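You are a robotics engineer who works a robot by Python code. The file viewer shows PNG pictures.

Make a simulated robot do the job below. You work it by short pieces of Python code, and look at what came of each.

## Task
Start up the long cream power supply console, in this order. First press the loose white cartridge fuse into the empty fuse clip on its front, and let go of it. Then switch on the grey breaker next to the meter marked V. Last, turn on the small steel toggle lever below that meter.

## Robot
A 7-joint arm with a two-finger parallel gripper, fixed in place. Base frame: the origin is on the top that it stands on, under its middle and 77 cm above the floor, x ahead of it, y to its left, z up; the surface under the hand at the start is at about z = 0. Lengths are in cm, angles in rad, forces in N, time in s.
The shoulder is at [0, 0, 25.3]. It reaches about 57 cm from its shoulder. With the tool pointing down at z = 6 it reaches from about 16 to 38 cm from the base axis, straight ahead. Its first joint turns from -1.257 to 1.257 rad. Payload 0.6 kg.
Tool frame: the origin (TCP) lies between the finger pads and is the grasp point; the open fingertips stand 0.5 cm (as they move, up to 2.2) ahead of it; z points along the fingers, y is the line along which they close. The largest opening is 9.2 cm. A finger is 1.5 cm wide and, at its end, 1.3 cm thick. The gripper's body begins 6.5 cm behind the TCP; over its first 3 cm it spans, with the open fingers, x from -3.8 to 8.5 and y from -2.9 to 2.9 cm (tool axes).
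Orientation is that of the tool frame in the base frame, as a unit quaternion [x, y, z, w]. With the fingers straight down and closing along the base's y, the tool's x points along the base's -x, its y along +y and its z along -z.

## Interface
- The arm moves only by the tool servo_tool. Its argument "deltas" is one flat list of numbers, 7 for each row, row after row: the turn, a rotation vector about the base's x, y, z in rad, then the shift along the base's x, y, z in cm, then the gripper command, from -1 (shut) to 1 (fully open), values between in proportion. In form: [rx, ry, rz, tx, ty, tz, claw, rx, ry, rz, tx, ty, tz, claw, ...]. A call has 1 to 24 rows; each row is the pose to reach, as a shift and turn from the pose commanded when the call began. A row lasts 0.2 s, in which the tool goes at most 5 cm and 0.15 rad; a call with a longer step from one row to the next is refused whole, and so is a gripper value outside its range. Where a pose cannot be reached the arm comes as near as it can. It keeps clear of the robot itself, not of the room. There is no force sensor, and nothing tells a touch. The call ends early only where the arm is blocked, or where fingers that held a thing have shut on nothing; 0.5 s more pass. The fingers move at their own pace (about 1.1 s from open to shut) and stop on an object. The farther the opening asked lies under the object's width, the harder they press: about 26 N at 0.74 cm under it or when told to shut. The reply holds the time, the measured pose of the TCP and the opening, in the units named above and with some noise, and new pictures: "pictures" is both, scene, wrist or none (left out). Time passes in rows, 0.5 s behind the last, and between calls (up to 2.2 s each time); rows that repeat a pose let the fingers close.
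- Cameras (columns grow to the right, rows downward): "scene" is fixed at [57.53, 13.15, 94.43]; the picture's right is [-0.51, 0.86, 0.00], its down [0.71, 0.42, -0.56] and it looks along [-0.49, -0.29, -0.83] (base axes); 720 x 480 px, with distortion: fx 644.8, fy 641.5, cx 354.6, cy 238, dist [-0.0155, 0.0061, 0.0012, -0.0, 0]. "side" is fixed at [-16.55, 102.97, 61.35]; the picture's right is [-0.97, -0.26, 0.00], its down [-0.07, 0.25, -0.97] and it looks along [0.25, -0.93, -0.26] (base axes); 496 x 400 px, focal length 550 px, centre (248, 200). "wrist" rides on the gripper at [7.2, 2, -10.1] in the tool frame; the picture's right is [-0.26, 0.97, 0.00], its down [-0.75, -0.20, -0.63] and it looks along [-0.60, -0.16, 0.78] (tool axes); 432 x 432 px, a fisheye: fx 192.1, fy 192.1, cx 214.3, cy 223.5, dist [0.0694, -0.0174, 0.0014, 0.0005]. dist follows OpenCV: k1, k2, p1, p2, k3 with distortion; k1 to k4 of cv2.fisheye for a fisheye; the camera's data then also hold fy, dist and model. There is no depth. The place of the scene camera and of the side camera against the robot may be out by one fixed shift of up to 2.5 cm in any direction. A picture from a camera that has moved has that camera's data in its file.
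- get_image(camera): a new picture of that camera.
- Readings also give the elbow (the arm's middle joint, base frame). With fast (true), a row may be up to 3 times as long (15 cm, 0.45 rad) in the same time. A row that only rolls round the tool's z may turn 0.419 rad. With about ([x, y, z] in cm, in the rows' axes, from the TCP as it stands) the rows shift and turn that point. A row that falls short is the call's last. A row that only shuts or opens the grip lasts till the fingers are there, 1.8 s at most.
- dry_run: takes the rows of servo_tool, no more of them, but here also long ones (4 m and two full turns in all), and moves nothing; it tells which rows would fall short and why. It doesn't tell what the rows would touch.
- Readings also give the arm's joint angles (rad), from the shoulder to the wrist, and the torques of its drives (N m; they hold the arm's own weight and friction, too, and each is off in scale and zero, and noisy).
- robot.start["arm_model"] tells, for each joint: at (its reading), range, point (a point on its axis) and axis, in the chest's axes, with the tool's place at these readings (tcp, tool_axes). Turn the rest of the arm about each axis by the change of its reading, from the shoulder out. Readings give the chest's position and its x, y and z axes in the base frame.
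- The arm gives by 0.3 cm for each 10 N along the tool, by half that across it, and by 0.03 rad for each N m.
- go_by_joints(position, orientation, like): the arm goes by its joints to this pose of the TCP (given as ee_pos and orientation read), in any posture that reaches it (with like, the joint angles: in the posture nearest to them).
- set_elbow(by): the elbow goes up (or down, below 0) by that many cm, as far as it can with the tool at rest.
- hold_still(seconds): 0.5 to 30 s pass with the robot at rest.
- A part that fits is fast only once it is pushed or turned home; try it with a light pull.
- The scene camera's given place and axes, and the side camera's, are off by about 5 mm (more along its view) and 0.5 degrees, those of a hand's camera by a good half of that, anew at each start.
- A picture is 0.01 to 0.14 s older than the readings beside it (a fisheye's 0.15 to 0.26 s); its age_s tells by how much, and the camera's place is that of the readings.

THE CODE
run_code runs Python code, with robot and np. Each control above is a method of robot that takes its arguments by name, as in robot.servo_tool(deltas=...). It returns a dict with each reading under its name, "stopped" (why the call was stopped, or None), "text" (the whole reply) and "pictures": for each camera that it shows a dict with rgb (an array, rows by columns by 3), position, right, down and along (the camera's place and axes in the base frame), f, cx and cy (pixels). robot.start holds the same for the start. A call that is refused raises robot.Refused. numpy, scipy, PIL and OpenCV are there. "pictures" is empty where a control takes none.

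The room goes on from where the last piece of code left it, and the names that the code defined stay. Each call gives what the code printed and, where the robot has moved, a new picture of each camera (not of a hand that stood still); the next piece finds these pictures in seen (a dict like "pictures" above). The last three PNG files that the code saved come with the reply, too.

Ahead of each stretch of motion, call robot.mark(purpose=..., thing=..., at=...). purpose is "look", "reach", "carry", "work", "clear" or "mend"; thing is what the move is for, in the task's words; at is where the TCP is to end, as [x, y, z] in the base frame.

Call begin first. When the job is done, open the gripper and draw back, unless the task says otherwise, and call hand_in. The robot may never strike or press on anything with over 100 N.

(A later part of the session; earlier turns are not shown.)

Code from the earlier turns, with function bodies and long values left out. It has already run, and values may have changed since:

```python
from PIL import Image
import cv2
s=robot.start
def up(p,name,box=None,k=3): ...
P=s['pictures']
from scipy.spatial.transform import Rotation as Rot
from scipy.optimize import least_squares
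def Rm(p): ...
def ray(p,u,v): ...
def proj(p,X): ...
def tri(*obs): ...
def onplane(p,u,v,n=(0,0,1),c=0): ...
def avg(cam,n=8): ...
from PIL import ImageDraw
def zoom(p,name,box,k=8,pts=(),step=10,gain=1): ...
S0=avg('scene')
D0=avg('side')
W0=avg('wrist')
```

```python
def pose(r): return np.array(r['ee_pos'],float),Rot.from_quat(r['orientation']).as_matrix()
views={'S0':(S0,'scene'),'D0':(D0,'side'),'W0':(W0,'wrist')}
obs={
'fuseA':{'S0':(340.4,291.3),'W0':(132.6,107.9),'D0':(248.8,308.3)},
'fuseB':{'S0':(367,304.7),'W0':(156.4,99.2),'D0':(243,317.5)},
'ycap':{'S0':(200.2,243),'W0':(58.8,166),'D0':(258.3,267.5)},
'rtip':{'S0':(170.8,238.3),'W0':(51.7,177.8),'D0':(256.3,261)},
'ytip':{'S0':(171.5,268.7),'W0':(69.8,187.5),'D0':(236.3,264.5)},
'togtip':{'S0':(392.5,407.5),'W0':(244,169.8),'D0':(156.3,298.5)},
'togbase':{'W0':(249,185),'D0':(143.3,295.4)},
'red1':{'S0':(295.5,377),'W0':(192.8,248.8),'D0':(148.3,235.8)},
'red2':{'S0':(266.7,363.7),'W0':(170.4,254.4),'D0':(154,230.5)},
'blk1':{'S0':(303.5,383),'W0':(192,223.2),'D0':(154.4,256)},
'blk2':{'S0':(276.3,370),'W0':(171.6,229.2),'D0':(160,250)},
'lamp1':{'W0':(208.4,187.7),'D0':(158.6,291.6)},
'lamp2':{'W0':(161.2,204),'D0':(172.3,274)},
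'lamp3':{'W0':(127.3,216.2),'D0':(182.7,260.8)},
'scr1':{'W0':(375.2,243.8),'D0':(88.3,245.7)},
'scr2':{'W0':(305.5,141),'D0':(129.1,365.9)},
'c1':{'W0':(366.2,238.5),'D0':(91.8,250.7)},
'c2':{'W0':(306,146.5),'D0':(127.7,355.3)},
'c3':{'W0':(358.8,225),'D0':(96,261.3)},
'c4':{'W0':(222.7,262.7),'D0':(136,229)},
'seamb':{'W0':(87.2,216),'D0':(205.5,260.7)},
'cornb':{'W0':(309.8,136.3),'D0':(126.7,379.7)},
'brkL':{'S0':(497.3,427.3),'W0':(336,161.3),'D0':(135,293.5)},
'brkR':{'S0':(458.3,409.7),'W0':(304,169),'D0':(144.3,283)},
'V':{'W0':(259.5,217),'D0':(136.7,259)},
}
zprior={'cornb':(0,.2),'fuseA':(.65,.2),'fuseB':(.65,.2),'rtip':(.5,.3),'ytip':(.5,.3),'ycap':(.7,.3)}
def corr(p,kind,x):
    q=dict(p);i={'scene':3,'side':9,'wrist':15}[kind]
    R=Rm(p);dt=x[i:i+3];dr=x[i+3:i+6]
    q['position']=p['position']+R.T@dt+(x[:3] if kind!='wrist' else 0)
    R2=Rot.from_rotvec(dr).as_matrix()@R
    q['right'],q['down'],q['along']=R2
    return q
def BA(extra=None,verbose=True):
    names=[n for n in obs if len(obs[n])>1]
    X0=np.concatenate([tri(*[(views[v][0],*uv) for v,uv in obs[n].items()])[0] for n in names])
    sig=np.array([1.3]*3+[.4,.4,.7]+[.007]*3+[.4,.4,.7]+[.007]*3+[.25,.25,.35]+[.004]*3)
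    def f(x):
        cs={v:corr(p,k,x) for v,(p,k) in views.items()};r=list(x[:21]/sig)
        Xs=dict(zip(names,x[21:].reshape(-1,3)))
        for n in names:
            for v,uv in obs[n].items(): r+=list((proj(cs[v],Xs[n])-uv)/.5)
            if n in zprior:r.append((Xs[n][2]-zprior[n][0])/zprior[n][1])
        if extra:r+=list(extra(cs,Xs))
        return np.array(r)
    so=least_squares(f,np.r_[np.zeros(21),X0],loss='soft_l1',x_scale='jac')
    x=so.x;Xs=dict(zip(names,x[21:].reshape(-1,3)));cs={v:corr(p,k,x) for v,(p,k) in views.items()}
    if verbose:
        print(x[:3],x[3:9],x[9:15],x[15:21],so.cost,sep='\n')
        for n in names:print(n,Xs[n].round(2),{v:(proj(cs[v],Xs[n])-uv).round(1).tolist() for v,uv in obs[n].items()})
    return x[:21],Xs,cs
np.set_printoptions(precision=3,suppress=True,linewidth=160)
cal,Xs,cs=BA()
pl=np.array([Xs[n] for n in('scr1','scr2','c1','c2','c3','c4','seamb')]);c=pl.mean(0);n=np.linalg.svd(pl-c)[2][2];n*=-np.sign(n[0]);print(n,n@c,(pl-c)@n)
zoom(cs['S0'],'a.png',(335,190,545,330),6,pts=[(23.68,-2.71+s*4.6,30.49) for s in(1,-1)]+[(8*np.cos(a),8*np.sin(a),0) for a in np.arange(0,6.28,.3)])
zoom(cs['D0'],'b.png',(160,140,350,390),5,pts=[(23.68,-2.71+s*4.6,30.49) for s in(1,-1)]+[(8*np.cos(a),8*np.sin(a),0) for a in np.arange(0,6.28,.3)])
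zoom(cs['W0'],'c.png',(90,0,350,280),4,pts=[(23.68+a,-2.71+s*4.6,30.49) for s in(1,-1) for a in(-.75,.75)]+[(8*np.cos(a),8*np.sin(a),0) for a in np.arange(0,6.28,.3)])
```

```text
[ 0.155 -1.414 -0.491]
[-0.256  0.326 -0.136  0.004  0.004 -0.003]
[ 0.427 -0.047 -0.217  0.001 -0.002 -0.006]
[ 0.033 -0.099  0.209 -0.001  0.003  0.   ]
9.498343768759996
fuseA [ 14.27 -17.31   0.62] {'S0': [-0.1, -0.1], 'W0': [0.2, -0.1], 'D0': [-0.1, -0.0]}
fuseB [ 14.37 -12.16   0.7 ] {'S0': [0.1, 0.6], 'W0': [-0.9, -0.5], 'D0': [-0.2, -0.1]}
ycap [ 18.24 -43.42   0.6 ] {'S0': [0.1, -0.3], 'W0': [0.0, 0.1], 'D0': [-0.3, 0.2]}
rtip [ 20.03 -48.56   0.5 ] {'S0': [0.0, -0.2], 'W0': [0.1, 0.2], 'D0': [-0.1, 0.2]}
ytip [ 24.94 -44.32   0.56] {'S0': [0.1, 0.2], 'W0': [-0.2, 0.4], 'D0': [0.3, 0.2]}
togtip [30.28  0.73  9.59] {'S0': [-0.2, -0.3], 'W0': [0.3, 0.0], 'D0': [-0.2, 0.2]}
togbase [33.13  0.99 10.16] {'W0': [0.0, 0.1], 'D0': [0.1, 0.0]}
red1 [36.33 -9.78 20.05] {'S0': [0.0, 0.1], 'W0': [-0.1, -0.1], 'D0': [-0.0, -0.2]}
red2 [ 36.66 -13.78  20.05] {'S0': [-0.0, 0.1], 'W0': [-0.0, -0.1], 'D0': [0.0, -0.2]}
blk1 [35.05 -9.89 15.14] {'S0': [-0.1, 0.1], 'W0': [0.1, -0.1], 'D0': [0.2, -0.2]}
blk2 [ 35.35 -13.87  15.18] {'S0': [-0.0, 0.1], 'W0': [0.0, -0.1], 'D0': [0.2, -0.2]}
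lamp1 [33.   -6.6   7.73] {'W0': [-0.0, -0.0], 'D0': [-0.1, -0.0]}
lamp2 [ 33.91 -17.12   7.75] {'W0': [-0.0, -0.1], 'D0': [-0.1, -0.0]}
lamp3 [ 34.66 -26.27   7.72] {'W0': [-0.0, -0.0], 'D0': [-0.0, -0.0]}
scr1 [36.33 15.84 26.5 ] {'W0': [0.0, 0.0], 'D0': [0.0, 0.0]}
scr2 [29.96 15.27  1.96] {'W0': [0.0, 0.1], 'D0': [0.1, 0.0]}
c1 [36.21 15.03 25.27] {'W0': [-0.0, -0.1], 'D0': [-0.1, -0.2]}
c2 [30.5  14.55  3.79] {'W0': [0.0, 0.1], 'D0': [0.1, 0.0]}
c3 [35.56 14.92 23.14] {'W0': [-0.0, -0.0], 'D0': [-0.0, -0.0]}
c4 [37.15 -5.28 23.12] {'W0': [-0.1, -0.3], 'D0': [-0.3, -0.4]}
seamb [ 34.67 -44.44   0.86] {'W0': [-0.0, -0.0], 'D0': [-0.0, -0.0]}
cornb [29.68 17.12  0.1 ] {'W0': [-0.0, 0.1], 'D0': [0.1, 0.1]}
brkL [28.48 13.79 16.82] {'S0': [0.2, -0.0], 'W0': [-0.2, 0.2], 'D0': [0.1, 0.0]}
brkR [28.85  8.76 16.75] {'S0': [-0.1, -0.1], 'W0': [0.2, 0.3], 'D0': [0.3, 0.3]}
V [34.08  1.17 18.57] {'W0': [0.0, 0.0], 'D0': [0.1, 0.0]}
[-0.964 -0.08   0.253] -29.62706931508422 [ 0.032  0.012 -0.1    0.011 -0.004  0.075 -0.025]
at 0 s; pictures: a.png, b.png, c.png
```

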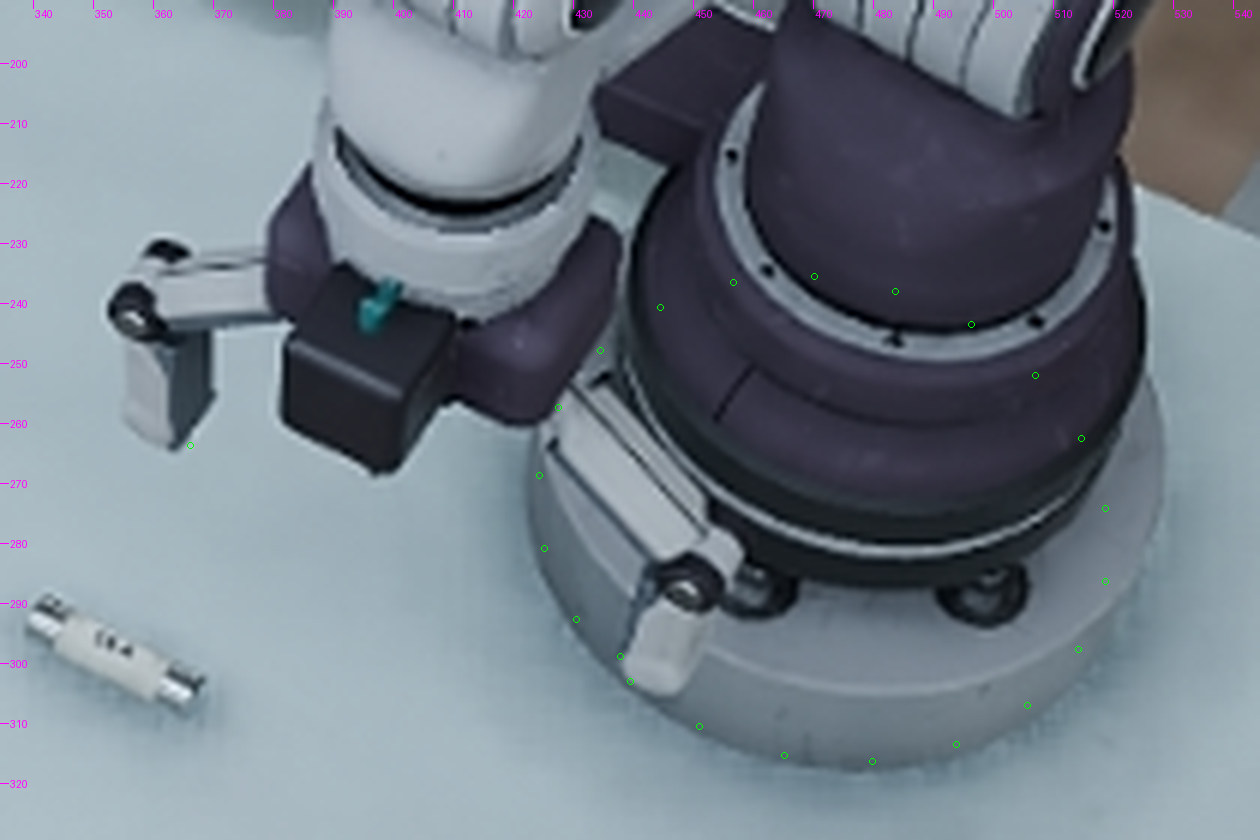

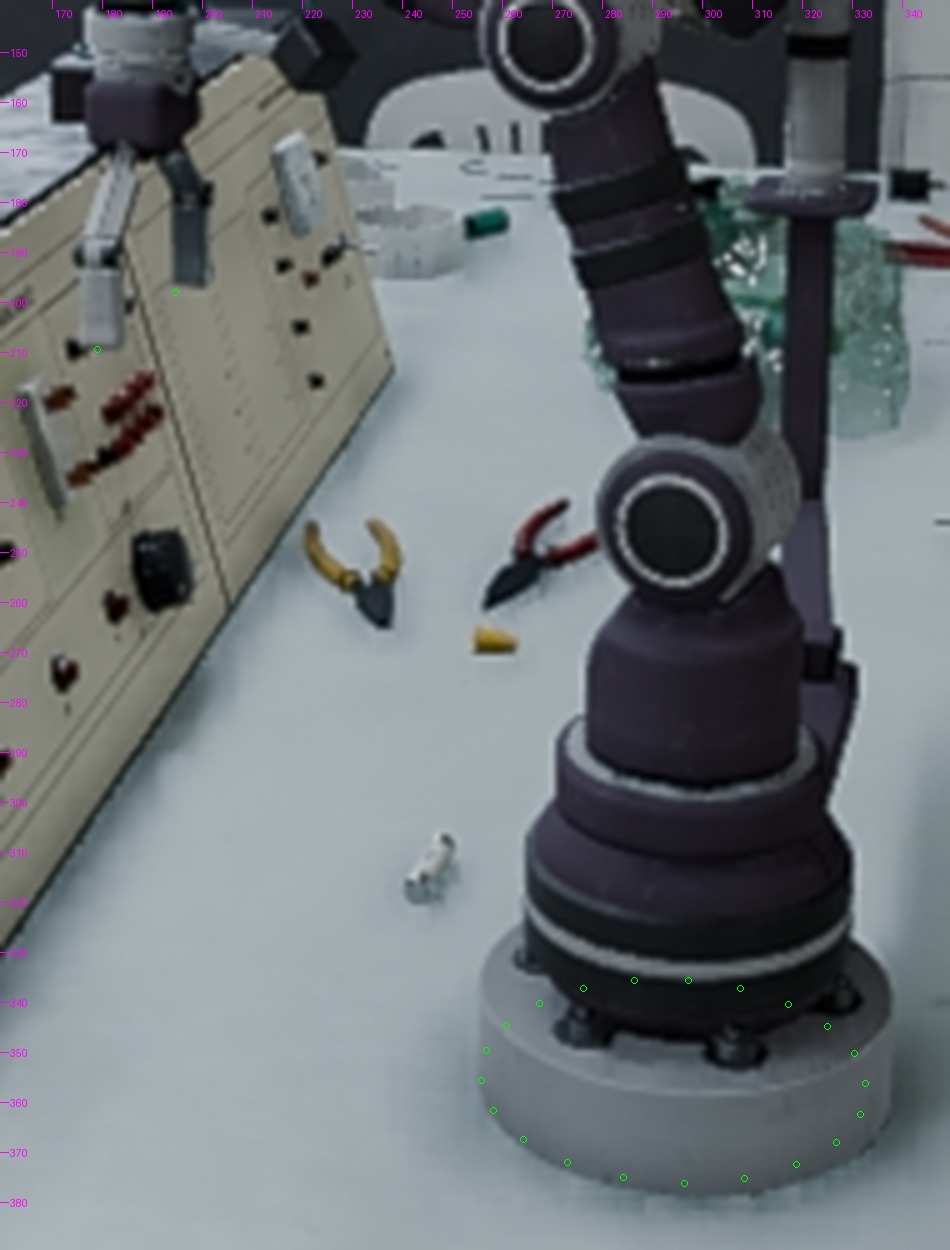

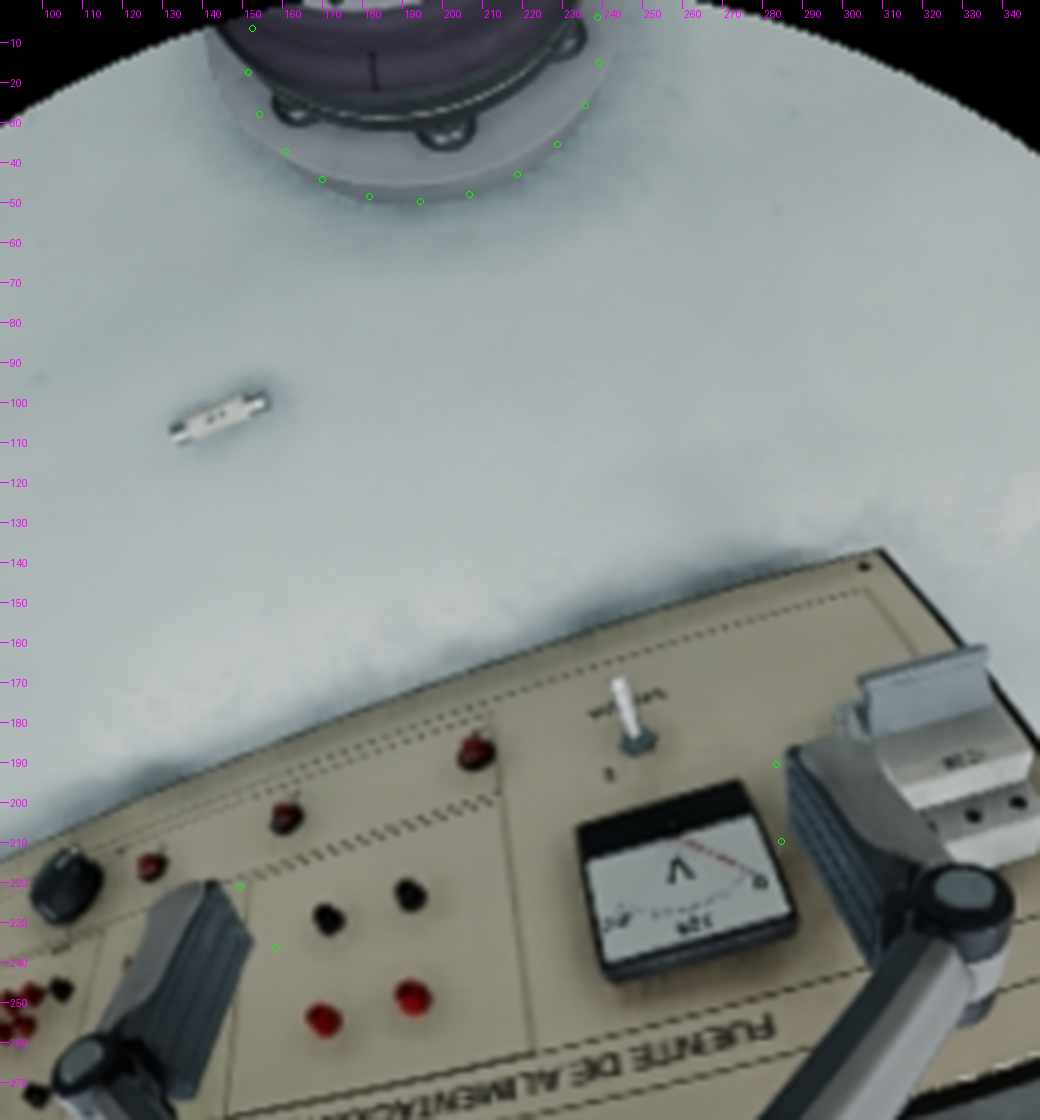

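```python
N=n.copy();Dp=n@c
Hh=np.cross([0,0,1],-N);Hh/=np.linalg.norm(Hh)  # along panel, to the left (+y)
U=np.cross(-N,Hh);print(N,Hh,U)
def pc(X): X=np.array(X);return np.array([X@Hh,X@U,X@N-Dp])
def pw(h,u,d): return h*Hh+u*U+(d+Dp)*N
for nm,a,b in[('up',(209.4,321.5),(173.7,218)),('lo',(219.8,328.5),(178,233.5))]:
    X,e=tri((cs['S0'],*a),(cs['D0'],*b));print(nm,X,e,pc(X))
for k in('togtip','togbase','brkL','brkR','red1','red2'):print(k,pc(Xs[k]))
am=robot.start['arm_model']
def FK(q,allp=False):
    R=np.eye(3);t=np.zeros(3);pts=[]
    for i in range(7):
        p=np.array(am['point'][i]);a=np.array(am['axis'][i]);a=a/np.linalg.norm(a)
        pts.append(R@p+t+[0,0,25.33])
        Ri=Rot.from_rotvec(a*(q[i]-am['at'][i])).as_matrix();t=t+R@(p-Ri@p);R=R@Ri
    o=(R@np.array(am['tcp'])+t+[0,0,25.33],R@np.array(am['tool_axes']).T)
    return o+(pts,) if allp else o
def frame(z,y):
    z=np.array(z,float);z/=np.linalg.norm(z);y=np.array(y,float);y-=z*(y@z);y/=np.linalg.norm(y);return np.array([np.cross(y,z),y,z]).T
cmd={'p':np.array([23.62,-2.71,30.99]),'R':frame([0,0,-1],[0,1,0]),'g':1.}
def G(op): return float(np.clip(op/9.2*2-1,-1,1))
def torows(L):
    out=[]
    for p,R,g in L: out+=list(Rot.from_matrix(R@cmd['R'].T).as_rotvec())+list(np.array(p)-cmd['p'])+[float(g)]
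    return [float(v) for v in out]
def path(ctrl,R,g,n,ease=True,rwin=(0,1),gwin=(0,1),start=None):
    p0,R0,g0=start or (cmd['p'],cmd['R'],cmd['g'])
    C=[np.array(p0,float)]+[np.array(c,float) for c in ctrl];rv=Rot.from_matrix(R@R0.T).as_rotvec();L=[]
    es=(lambda t:.5*t+.5*(3*t*t-2*t**3)) if ease else (lambda t:t)
    for i in range(1,n+1):
        t=i/n;s=es(t);B=list(C)
        while len(B)>1:B=[a*(1-s)+b*s for a,b in zip(B,B[1:])]
        sr=es(np.clip((t-rwin[0])/(rwin[1]-rwin[0]),0,1));sg=np.clip((t-gwin[0])/(gwin[1]-gwin[0]),0,1)
        L.append((B[0],Rot.from_rotvec(rv*sr).as_matrix()@R0,g0+(g-g0)*sg))
    return L
log=[]
def run(L):
    r=robot.servo_tool(deltas=torows(L));cmd['p'],cmd['R'],cmd['g']=np.array(L[-1][0]),L[-1][1],L[-1][2]
    p,R=pose(r);print(r['text']);print('stopped',r['stopped'],'err',p-cmd['p'],Rot.from_matrix(R@cmd['R'].T).as_rotvec());log.append(r);return r
def dry(L): print(robot.dry_run(deltas=torows(L))['text'])
fd=Xs['fuseB']-Xs['fuseA'];fc=(Xs['fuseA']+Xs['fuseB'])/2
Rg=frame([0,0,-1],np.cross([0,0,-1],fd));Rc=frame(-N,Hh);print(Rg,Rc)
L1=path([(fc[0]+2,fc[1],20),(fc[0],fc[1],7)],Rg,G(4.5),15,rwin=(0,.95));dry(L1)
dry([((fc[0],fc[1],7),Rg,0),((fc[0],fc[1],2.4),Rg,0),((fc[0]+2,fc[1]-2,8),Rg,0),(pw(-25,26.5,8),Rc,0),(pw(-25,26.5,3.5),Rc,0)])
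print(W0['position'],W0['right'],W0['down'],W0['along'])
```

```text
[-0.964 -0.08   0.253] [-0.083  0.997  0.   ] [0.252 0.021 0.968]
up [ 35.579 -23.325  20.321] [0.11, 0.11] [-26.189  28.136   2.325]
lo [ 34.533 -23.371  16.265] [0.05, 0.05] [-26.148  23.947   2.313]
togtip [-1.777 16.916  2.799]
togbase [-1.751 18.193  0.175]
brkL [11.383 23.738  5.315]
brkR [ 6.348 23.653  5.344]
red1 [-12.752  28.345   0.45 ]
red2 [-16.762  28.345   0.445]
[[ 0.019  1.     0.   ]
 [ 1.    -0.019  0.   ]
 [ 0.     0.    -1.   ]] [[-0.252 -0.083  0.964]
 [-0.021  0.997  0.08 ]
 [-0.968 -0.    -0.253]]
every row is in reach
every row is in reach
[16.35 -0.82 41.  ] [0.262 0.965 0.   ] [ 0.753 -0.205  0.625] [ 0.603 -0.164 -0.78 ]
at 0 s; pictures: scene, wrist, side
```

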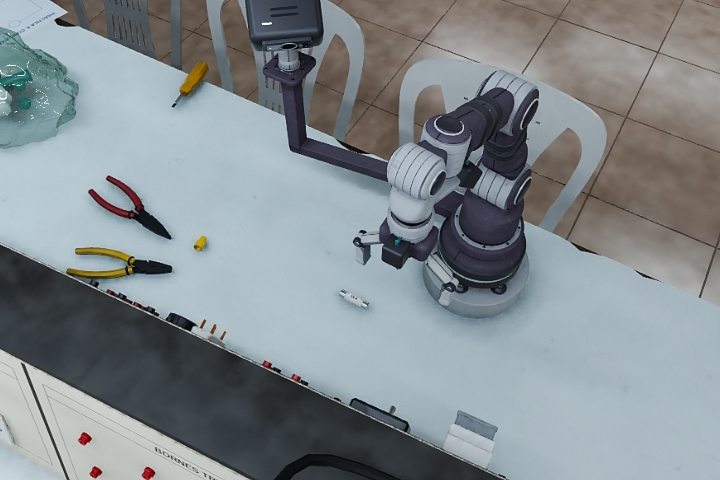

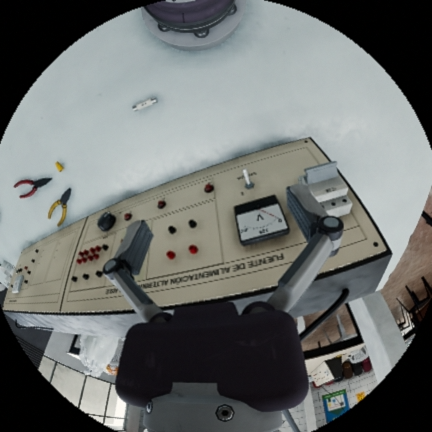

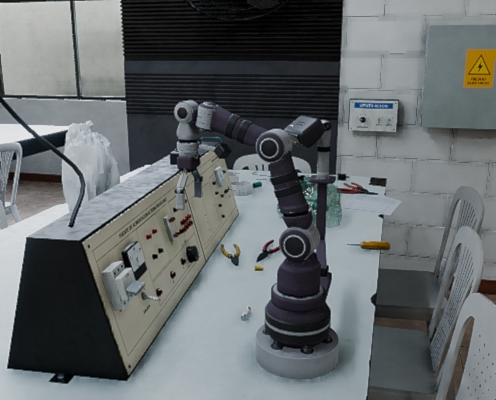

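```python
robot.mark(purpose='reach',thing='white cartridge fuse',at=[float(fc[0]),float(fc[1]),2.4])
L1=path([(fc[0],fc[1],20),(fc[0],fc[1],6)],Rg,G(4.0),15,rwin=(0,.95))
r=run(L1)
W1=avg('wrist');S1=avg('scene');D1=avg('side')
w=corr(W1,'wrist',cal)
zoom(w,'a.png',(140,130,320,310),6,pts=[Xs['fuseA'],Xs['fuseB'],cmd['p']])
zoom(corr(D1,'side',cal),'b.png',(200,240,300,340),10,pts=[Xs['fuseA'],Xs['fuseB'],cmd['p']])
zoom(corr(S1,'scene',cal),'c.png',(300,230,400,330),10,pts=[Xs['fuseA'],Xs['fuseB'],cmd['p']])
```

```text
t: 3.5
ee_pos: [14.23, -14.74, 5.95]
orientation: [0.714, 0.7, 0.001, 0.0]
opening: 4.02
joint angles: [0.686, 0.497, -0.152, 2.25, -0.08, 0.398, 0.801]
joint torques: [-0.34, -3.04, -0.21, -0.67, -0.09, -0.05, 0.03]
elbow: [8.5, -7.38, 40.86]
joints allow a turn about the tool's z of: [2.094, -3.84]
chest position: [0.05, 0.02, 25.36]
chest axes: [[1.0, 0.0, 0.0], [0.0, 1.0, 0.0], [0.0, 0.0, 1.0]]
stopped None err [-0.091 -0.004 -0.05 ] [ 0.001 -0.001 -0.001]
at 4 s; pictures: scene, wrist, side, a.png, b.png, c.png
```

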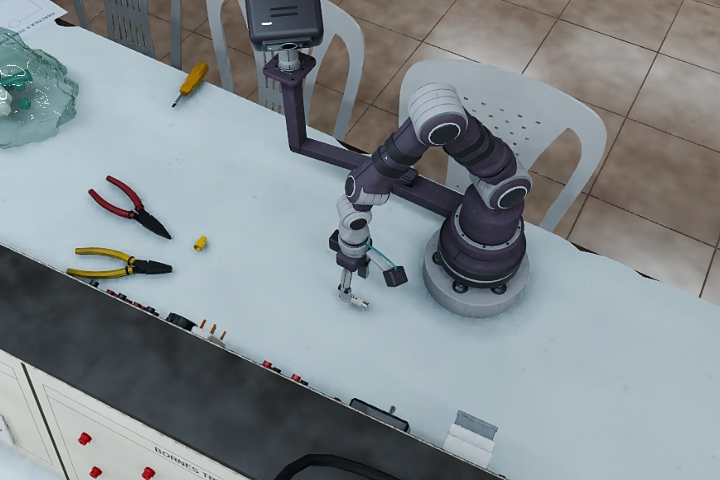

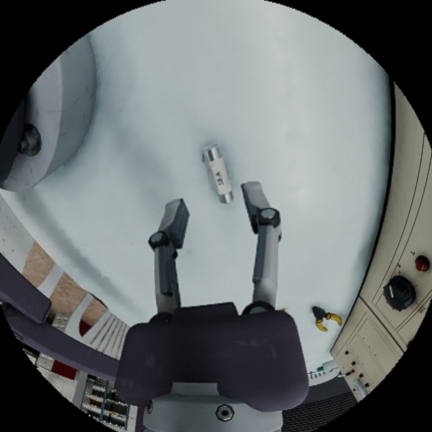

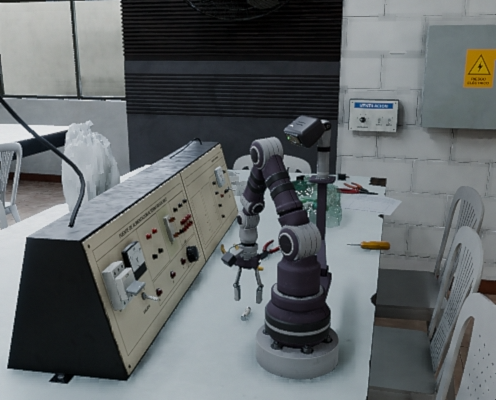

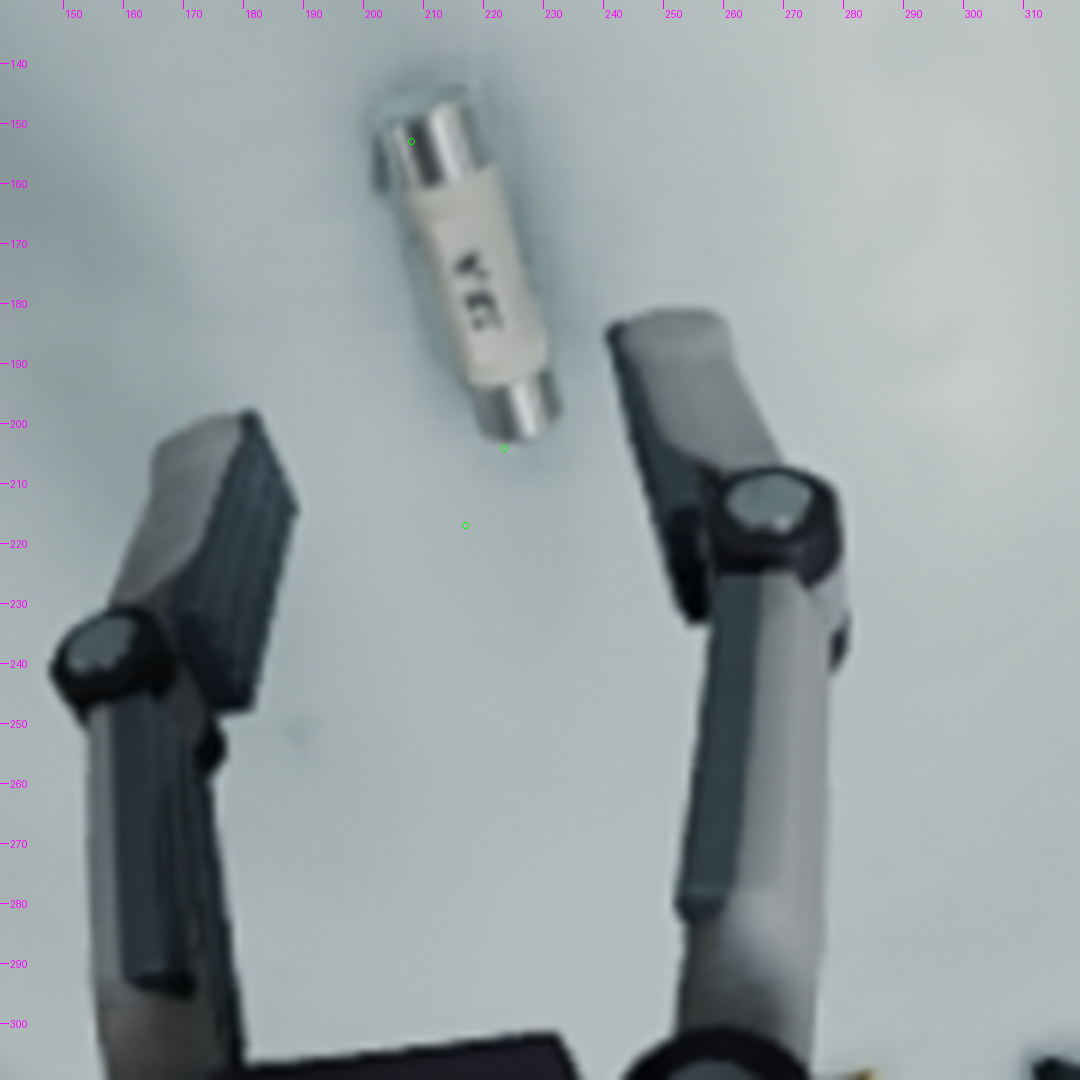

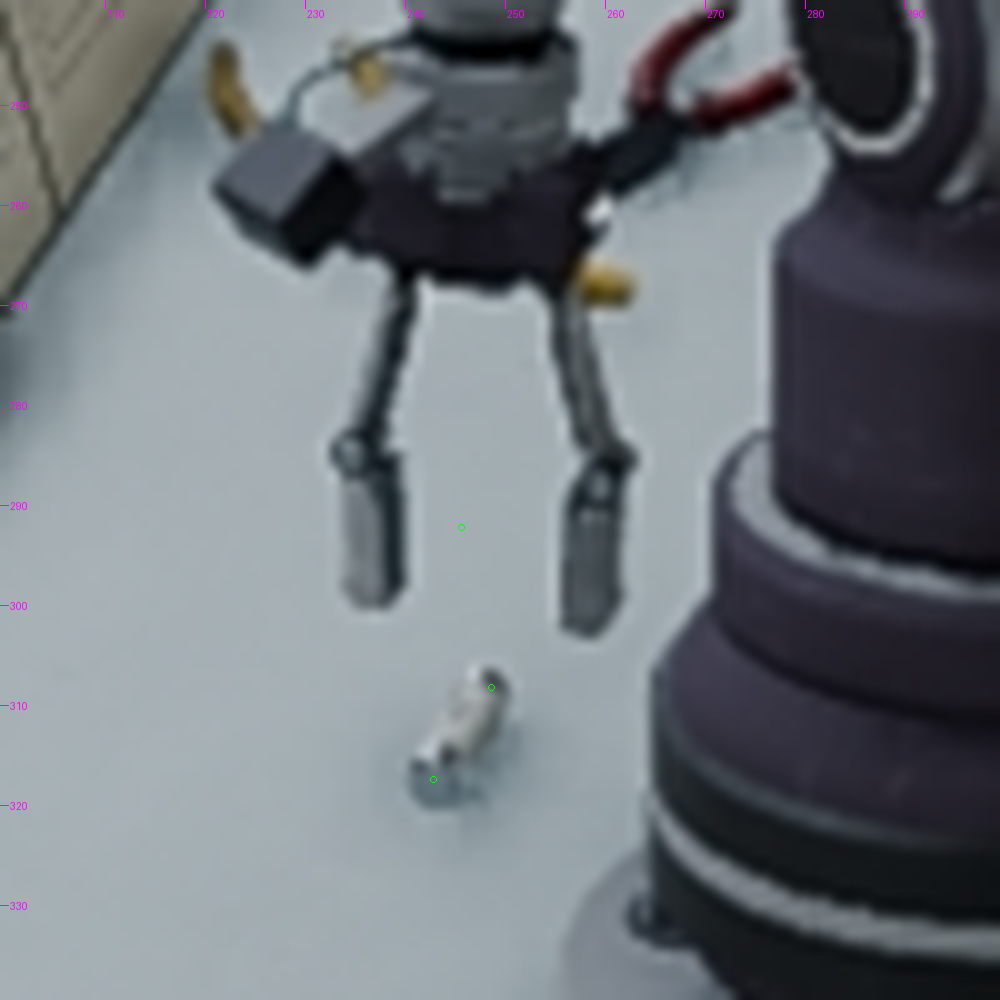

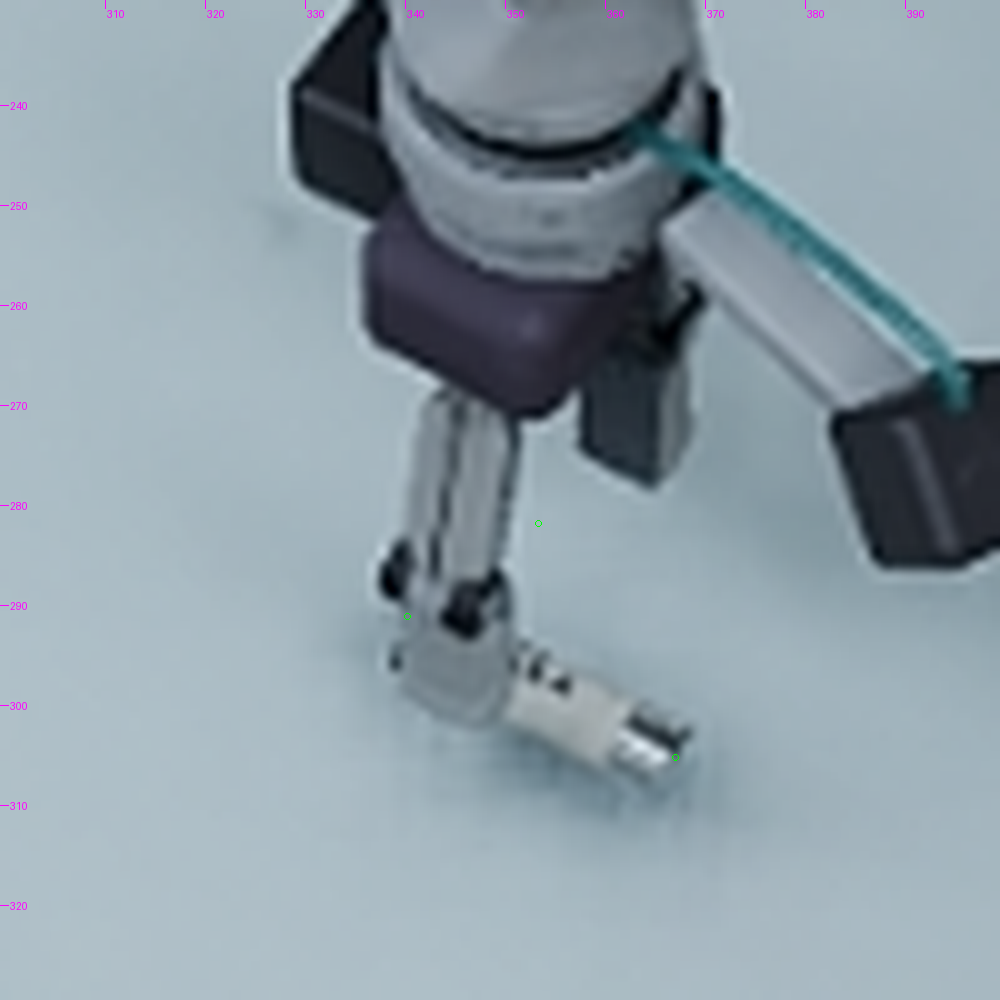

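```python
views.update({'W1':(W1,'wrist'),'S1':(S1,'scene'),'D1':(D1,'side')})
obs['fuseA']['W1']=(226.4,199.5);obs['fuseB']['W1']=(209.7,148)
p1,R1=pose(r)
print('cam in tool',R1.T@(W1['position']-p1), Rm(W1)@R1)
p0,R0=pose(robot.start);print(R0.T@(W0['position']-p0),Rm(W0)@R0)
def toolcam(p,r):
    pp,R=pose(r);q=dict(p);q['position']=R.T@(p['position']-pp);q['right'],q['down'],q['along']=Rm(p)@R;return q
cal,Xs,cs=BA()
tc=toolcam(cs['W1'],r)
for uv,x in[((181.3,198),.75),((188.8,214.3),-.75),((240.8,184),.75),((142.3,219.5),.75),((152.7,235),-.75),((286.2,187.3),.75),((286.5,205.5),-.75)]:
    print(onplane(tc,*uv,(1,0,0),x))
zoom(cs['W1'],'a.png',(290,220,432,380),7,pts=[Xs[k] for k in('lamp3','seamb','ytip','ycap')])
```

```text
cam in tool [  7.172   1.863 -10.097] [[-0.263  0.965  0.   ]
 [-0.753 -0.205 -0.625]
 [-0.603 -0.165  0.781]]
[  7.33   1.89 -10.01] [[-0.262  0.965 -0.   ]
 [-0.753 -0.205 -0.625]
 [-0.603 -0.164  0.78 ]]
[ 0.351 -1.466 -0.535]
[-0.255  0.34  -0.124  0.005  0.003 -0.003]
[ 0.387 -0.053 -0.195  0.001 -0.001 -0.008]
[ 0.138  0.083  0.431 -0.     0.002 -0.   ]
10.839194519623668
fuseA [ 14.68 -17.19   0.61] {'S0': [-0.1, 0.1], 'W0': [0.4, -0.0], 'D0': [-0.3, -0.0], 'W1': [-0.2, 0.2]}
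fuseB [ 14.67 -12.1    0.68] {'S0': [0.1, 0.2], 'W0': [-1.0, -0.7], 'D0': [0.0, -0.1], 'W1': [0.2, -0.1]}
ycap [ 18.6  -43.28   0.58] {'S0': [0.1, -0.3], 'W0': [0.0, 0.1], 'D0': [-0.3, 0.2]}
rtip [ 20.39 -48.4    0.49] {'S0': [0.0, -0.2], 'W0': [0.0, 0.1], 'D0': [-0.1, 0.2]}
ytip [ 25.3  -44.17   0.55] {'S0': [0.1, 0.2], 'W0': [-0.2, 0.4], 'D0': [0.3, 0.2]}
togtip [30.6   0.79  9.58] {'S0': [-0.2, -0.3], 'W0': [0.3, 0.0], 'D0': [-0.2, 0.2]}
togbase [33.45  1.05 10.16] {'W0': [0.0, 0.1], 'D0': [0.1, 0.0]}
red1 [36.64 -9.72 20.04] {'S0': [0.0, 0.1], 'W0': [-0.1, -0.1], 'D0': [-0.0, -0.2]}
red2 [ 36.97 -13.71  20.03] {'S0': [-0.0, 0.1], 'W0': [0.0, -0.1], 'D0': [0.0, -0.2]}
blk1 [35.37 -9.82 15.13] {'S0': [-0.1, 0.1], 'W0': [0.1, -0.1], 'D0': [0.2, -0.2]}
blk2 [ 35.67 -13.8   15.17] {'S0': [-0.0, 0.1], 'W0': [0.0, -0.1], 'D0': [0.2, -0.2]}
lamp1 [33.33 -6.53  7.72] {'W0': [-0.0, -0.0], 'D0': [-0.1, -0.0]}
lamp2 [ 34.24 -17.04   7.74] {'W0': [-0.0, -0.1], 'D0': [-0.1, -0.0]}
lamp3 [ 34.99 -26.17   7.71] {'W0': [-0.0, -0.0], 'D0': [-0.0, -0.0]}
scr1 [36.62 15.88 26.5 ] {'W0': [0.0, 0.0], 'D0': [0.0, 0.0]}
scr2 [30.3  15.32  1.97] {'W0': [0.0, 0.1], 'D0': [0.1, 0.0]}
c1 [36.51 15.07 25.27] {'W0': [-0.0, -0.1], 'D0': [-0.1, -0.2]}
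c2 [30.83 14.6   3.8 ] {'W0': [0.0, 0.1], 'D0': [0.1, 0.0]}
c3 [35.86 14.95 23.13] {'W0': [-0.0, -0.0], 'D0': [-0.0, -0.0]}
c4 [37.45 -5.23 23.1 ] {'W0': [-0.1, -0.3], 'D0': [-0.3, -0.4]}
seamb [ 35.01 -44.3    0.86] {'W0': [-0.0, -0.0], 'D0': [-0.0, -0.0]}
cornb [30.02 17.17  0.11] {'W0': [-0.0, 0.1], 'D0': [0.0, 0.1]}
brkL [28.8  13.82 16.81] {'S0': [0.2, -0.0], 'W0': [-0.2, 0.2], 'D0': [0.0, 0.0]}
brkR [29.17  8.81 16.74] {'S0': [-0.1, -0.1], 'W0': [0.2, 0.3], 'D0': [0.3, 0.3]}
V [34.39  1.22 18.56] {'W0': [0.0, 0.1], 'D0': [0.1, 0.1]}
[ 0.75  -2.172  1.7  ]
[-0.75  -2.151  1.733]
[0.75  2.06  1.653]
[ 0.75  -4.834  0.144]
[-0.75  -4.785  0.174]
[0.75  4.665 0.034]
[-0.75   4.679  0.262]
at 4 s; pictures: a.png
```

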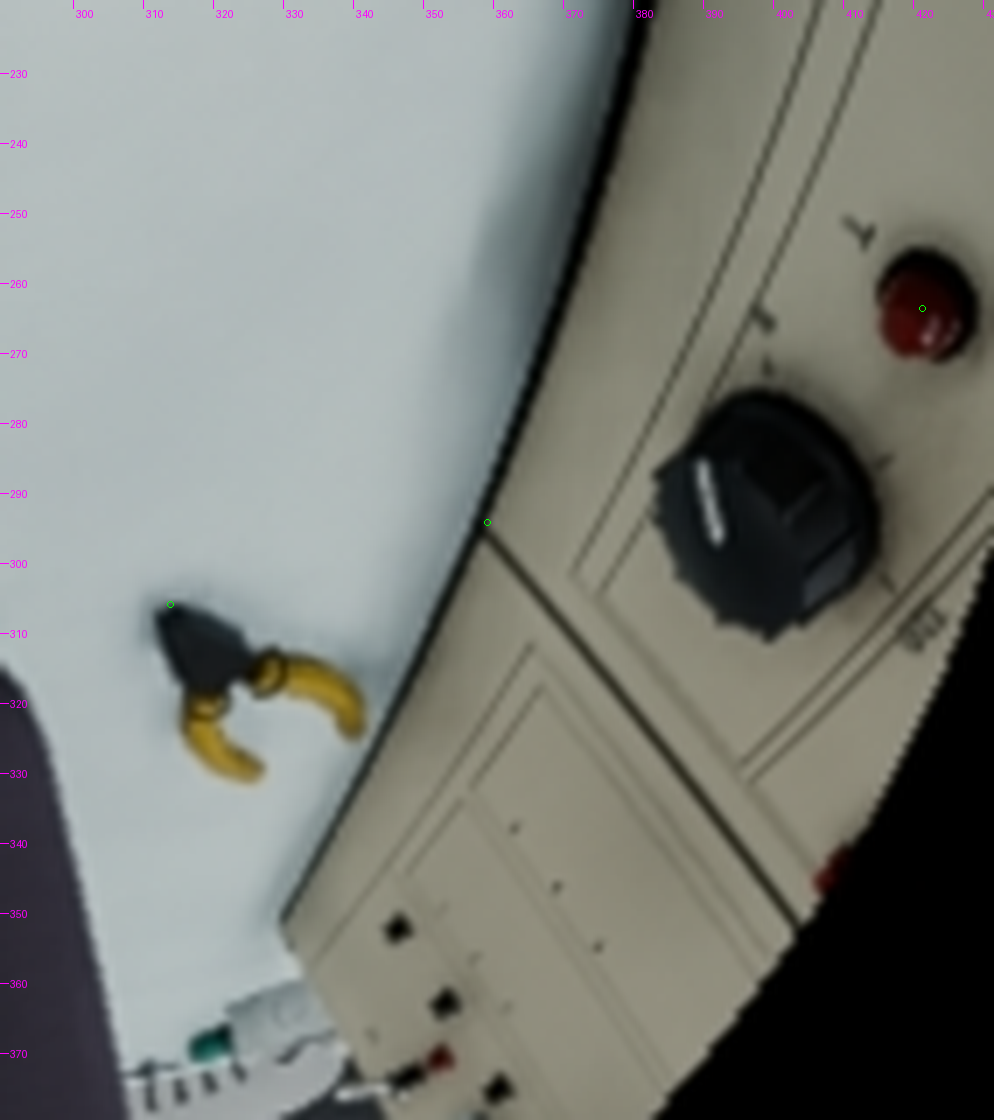

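```python
obs['lamp3']['W1']=(421.7,263.3);obs['seamb']['W1']=(358.5,295.3);obs['ytip']['W1']=(313,306.3)
cal,Xs,cs=BA(verbose=False);print(cal[15:],Xs['fuseA'],Xs['fuseB'])
fd=Xs['fuseB']-Xs['fuseA'];fc=(Xs['fuseA']+Xs['fuseB'])/2
Rg=frame([0,0,-1],np.cross([0,0,-1],fd))
pg=np.array([fc[0]+.03,fc[1],2.35])
robot.mark(purpose='reach',thing='white cartridge fuse',at=pg.tolist())
L=path([pg+[0,0,2],pg],Rg,G(3.2),5)+[(pg,Rg,-1)]
r=run(L);r2=r
W2=avg('wrist',4);D2=avg('side',4)
zoom(W2,'a.png',(160,140,280,260),8)
zoom(D2,'b.png',(215,275,275,335),14)
```

```text
[ 0.148  0.119  0.412 -0.002  0.002  0.001] [ 14.665 -17.204   0.61 ] [ 14.663 -12.105   0.674]
t: 5.8
ee_pos: [14.69, -14.68, 2.27]
orientation: [0.707, 0.707, 0.002, -0.001]
opening: 1.35
joint angles: [0.686, 0.693, -0.136, 2.201, -0.091, 0.255, 0.805]
joint torques: [0.0, -3.54, -0.36, -0.68, -0.06, 0.0, -0.01]
elbow: [10.52, -8.79, 38.37]
joints allow a turn about the tool's z of: [2.269, -3.84]
chest position: [0.05, 0.02, 25.36]
chest axes: [[1.0, 0.0, 0.0], [0.0, 1.0, 0.0], [0.0, 0.0, 1.0]]
stopped None err [-0.004 -0.026 -0.08 ] [ 0.004 -0.001 -0.001]
at 6 s; pictures: scene, wrist, side, a.png, b.png
```

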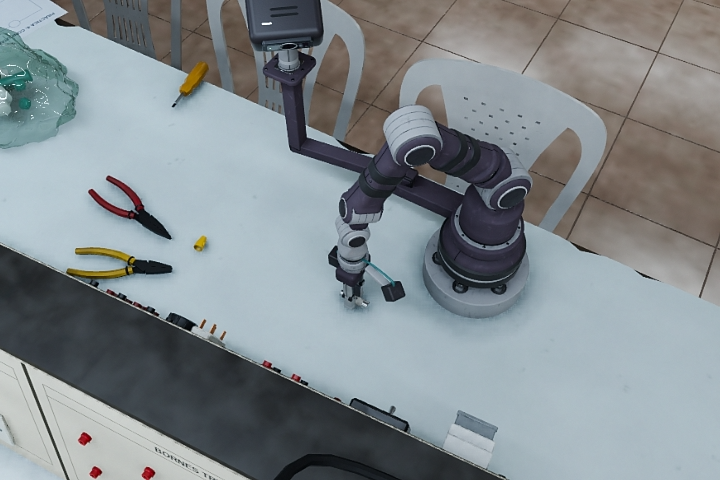

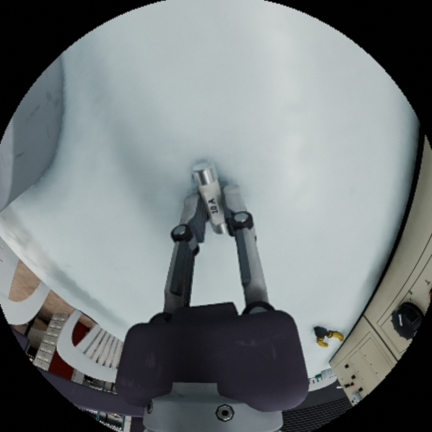

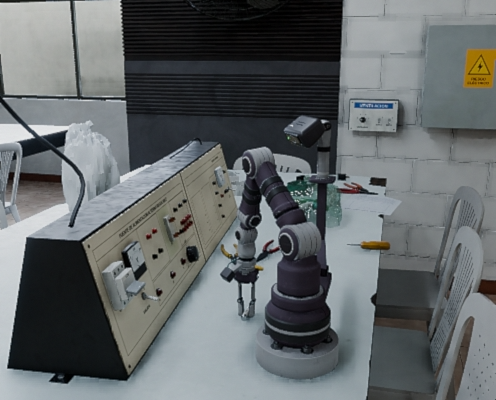

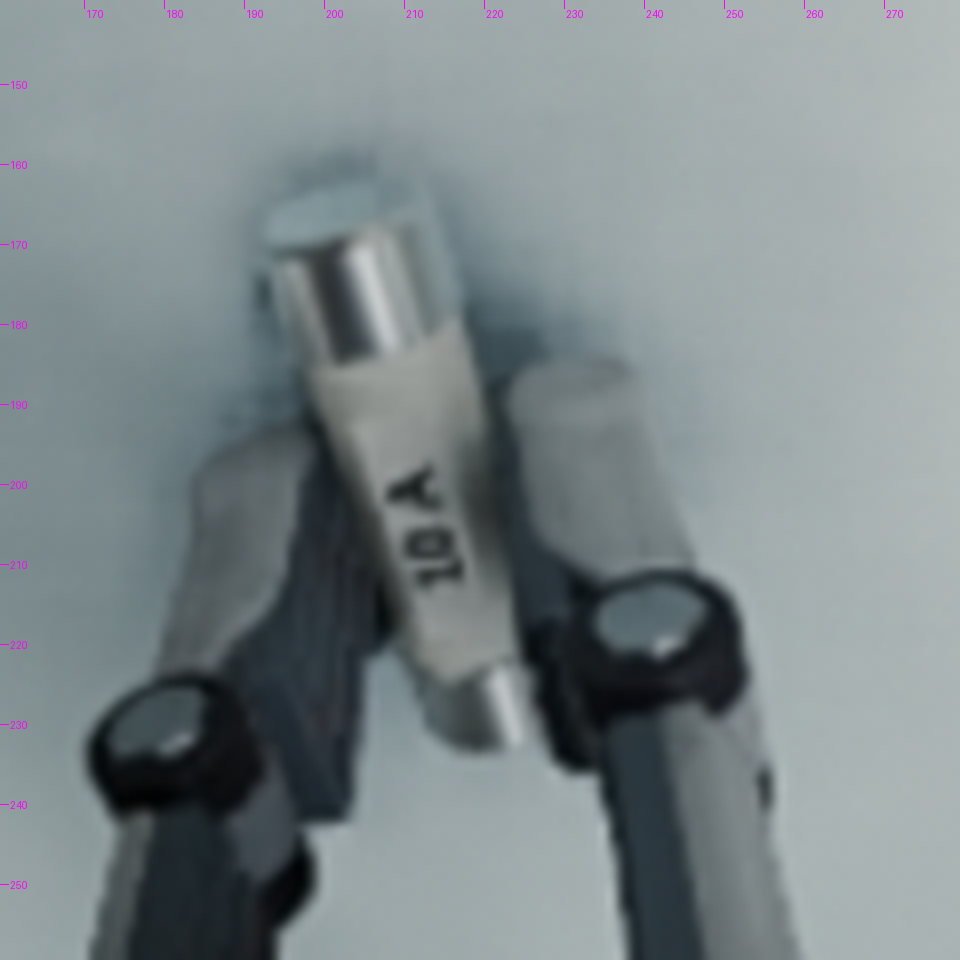

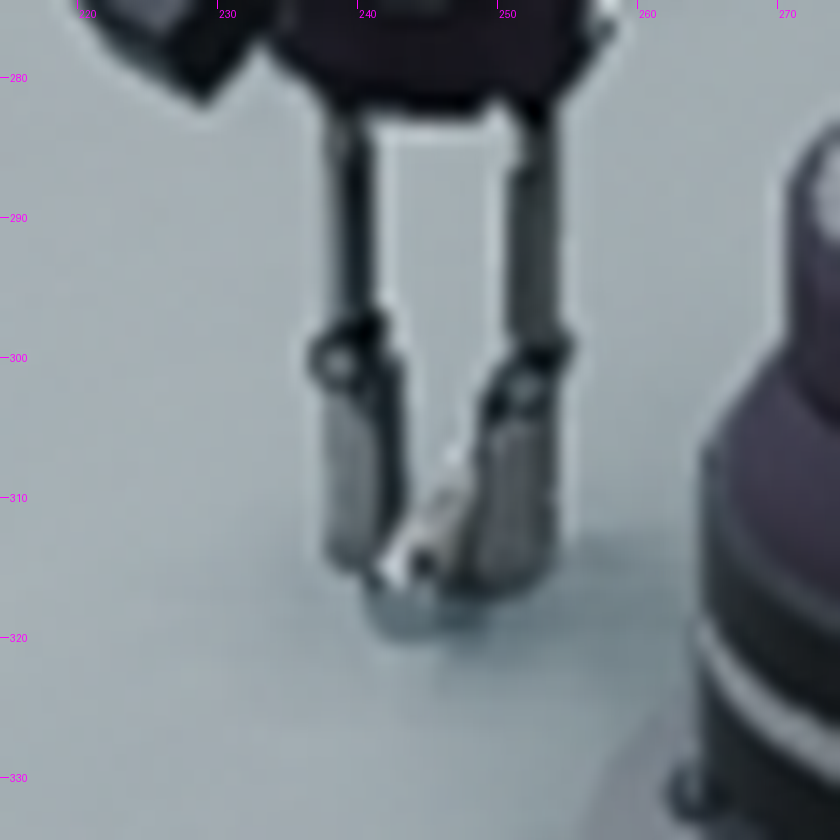

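```python
def setplane():
    global N,Dp,Hh,U
    pl=np.array([Xs[n] for n in('scr1','scr2','c1','c2','c3','c4','seamb')]);c=pl.mean(0);n=np.linalg.svd(pl-c)[2][2];n*=-np.sign(n[0])
    N=n;Dp=n@c;Hh=np.cross([0,0,1],-N);Hh/=np.linalg.norm(Hh);U=np.cross(-N,Hh);print(N,Dp)
setplane()
cl=[tri((cs['S0'],*a),(cs['D0'],*b))[0] for a,b in[((209.4,321.5),(173.7,218)),((219.8,328.5),(178,233.5))]]
ch,cu,cd=pc(np.mean(cl,0));print(ch,cu,cd)
Rc=frame(-N,Hh);pp=pw(ch,cu,7.5)
L=path([cmd['p']+[0,0,10],pw(ch,cu-1,13),pp],Rc,-1,22,rwin=(.08,.97))
t=robot.dry_run(deltas=torows(L))['text'];print(t,pp)
if 'every row' in t:
    robot.mark(purpose='carry',thing='white cartridge fuse',at=pp.tolist())
    r=run(L);r3=r
    W3=avg('wrist');S3=avg('scene');D3=avg('side')
    pts=[pw(ch+a,cu+b,cd) for a in(-.75,.75) for b in(-2.1,2.1)]
    zoom(corr(W3,'wrist',cal),'a.png',(160,110,290,250),8,pts=pts)
    zoom(corr(D3,'side',cal),'b.png',(155,195,225,255),14,pts=pts)
    zoom(corr(S3,'scene',cal),'c.png',(180,270,270,360),11,pts=pts)
```

```text
[-0.964 -0.079  0.253] -29.907596895138525
-26.050533540827047 26.139760928798935 2.28532043345162
every row is in reach [ 30.316 -23.666  19.618]
t: 10.7
ee_pos: [30.38, -23.67, 19.43]
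orientation: [-0.031, 0.79, 0.022, 0.611]
opening: 1.35
joint angles: [1.11, 0.916, -0.258, 1.555, -1.389, -0.133, -0.824]
joint torques: [-0.01, -5.04, 0.29, -1.17, -0.93, -0.54, -0.04]
elbow: [6.85, -14.93, 34.89]
joints allow a turn about the tool's z of: [3.84, -2.094]
chest position: [0.05, 0.02, 25.36]
chest axes: [[1.0, 0.0, 0.0], [0.0, 1.0, 0.0], [0.0, 0.0, 1.0]]
stopped None err [ 0.064 -0.004 -0.188] [-0.003 -0.002 -0.005]
at 11 s; pictures: scene, wrist, side, a.png, b.png, c.png
```

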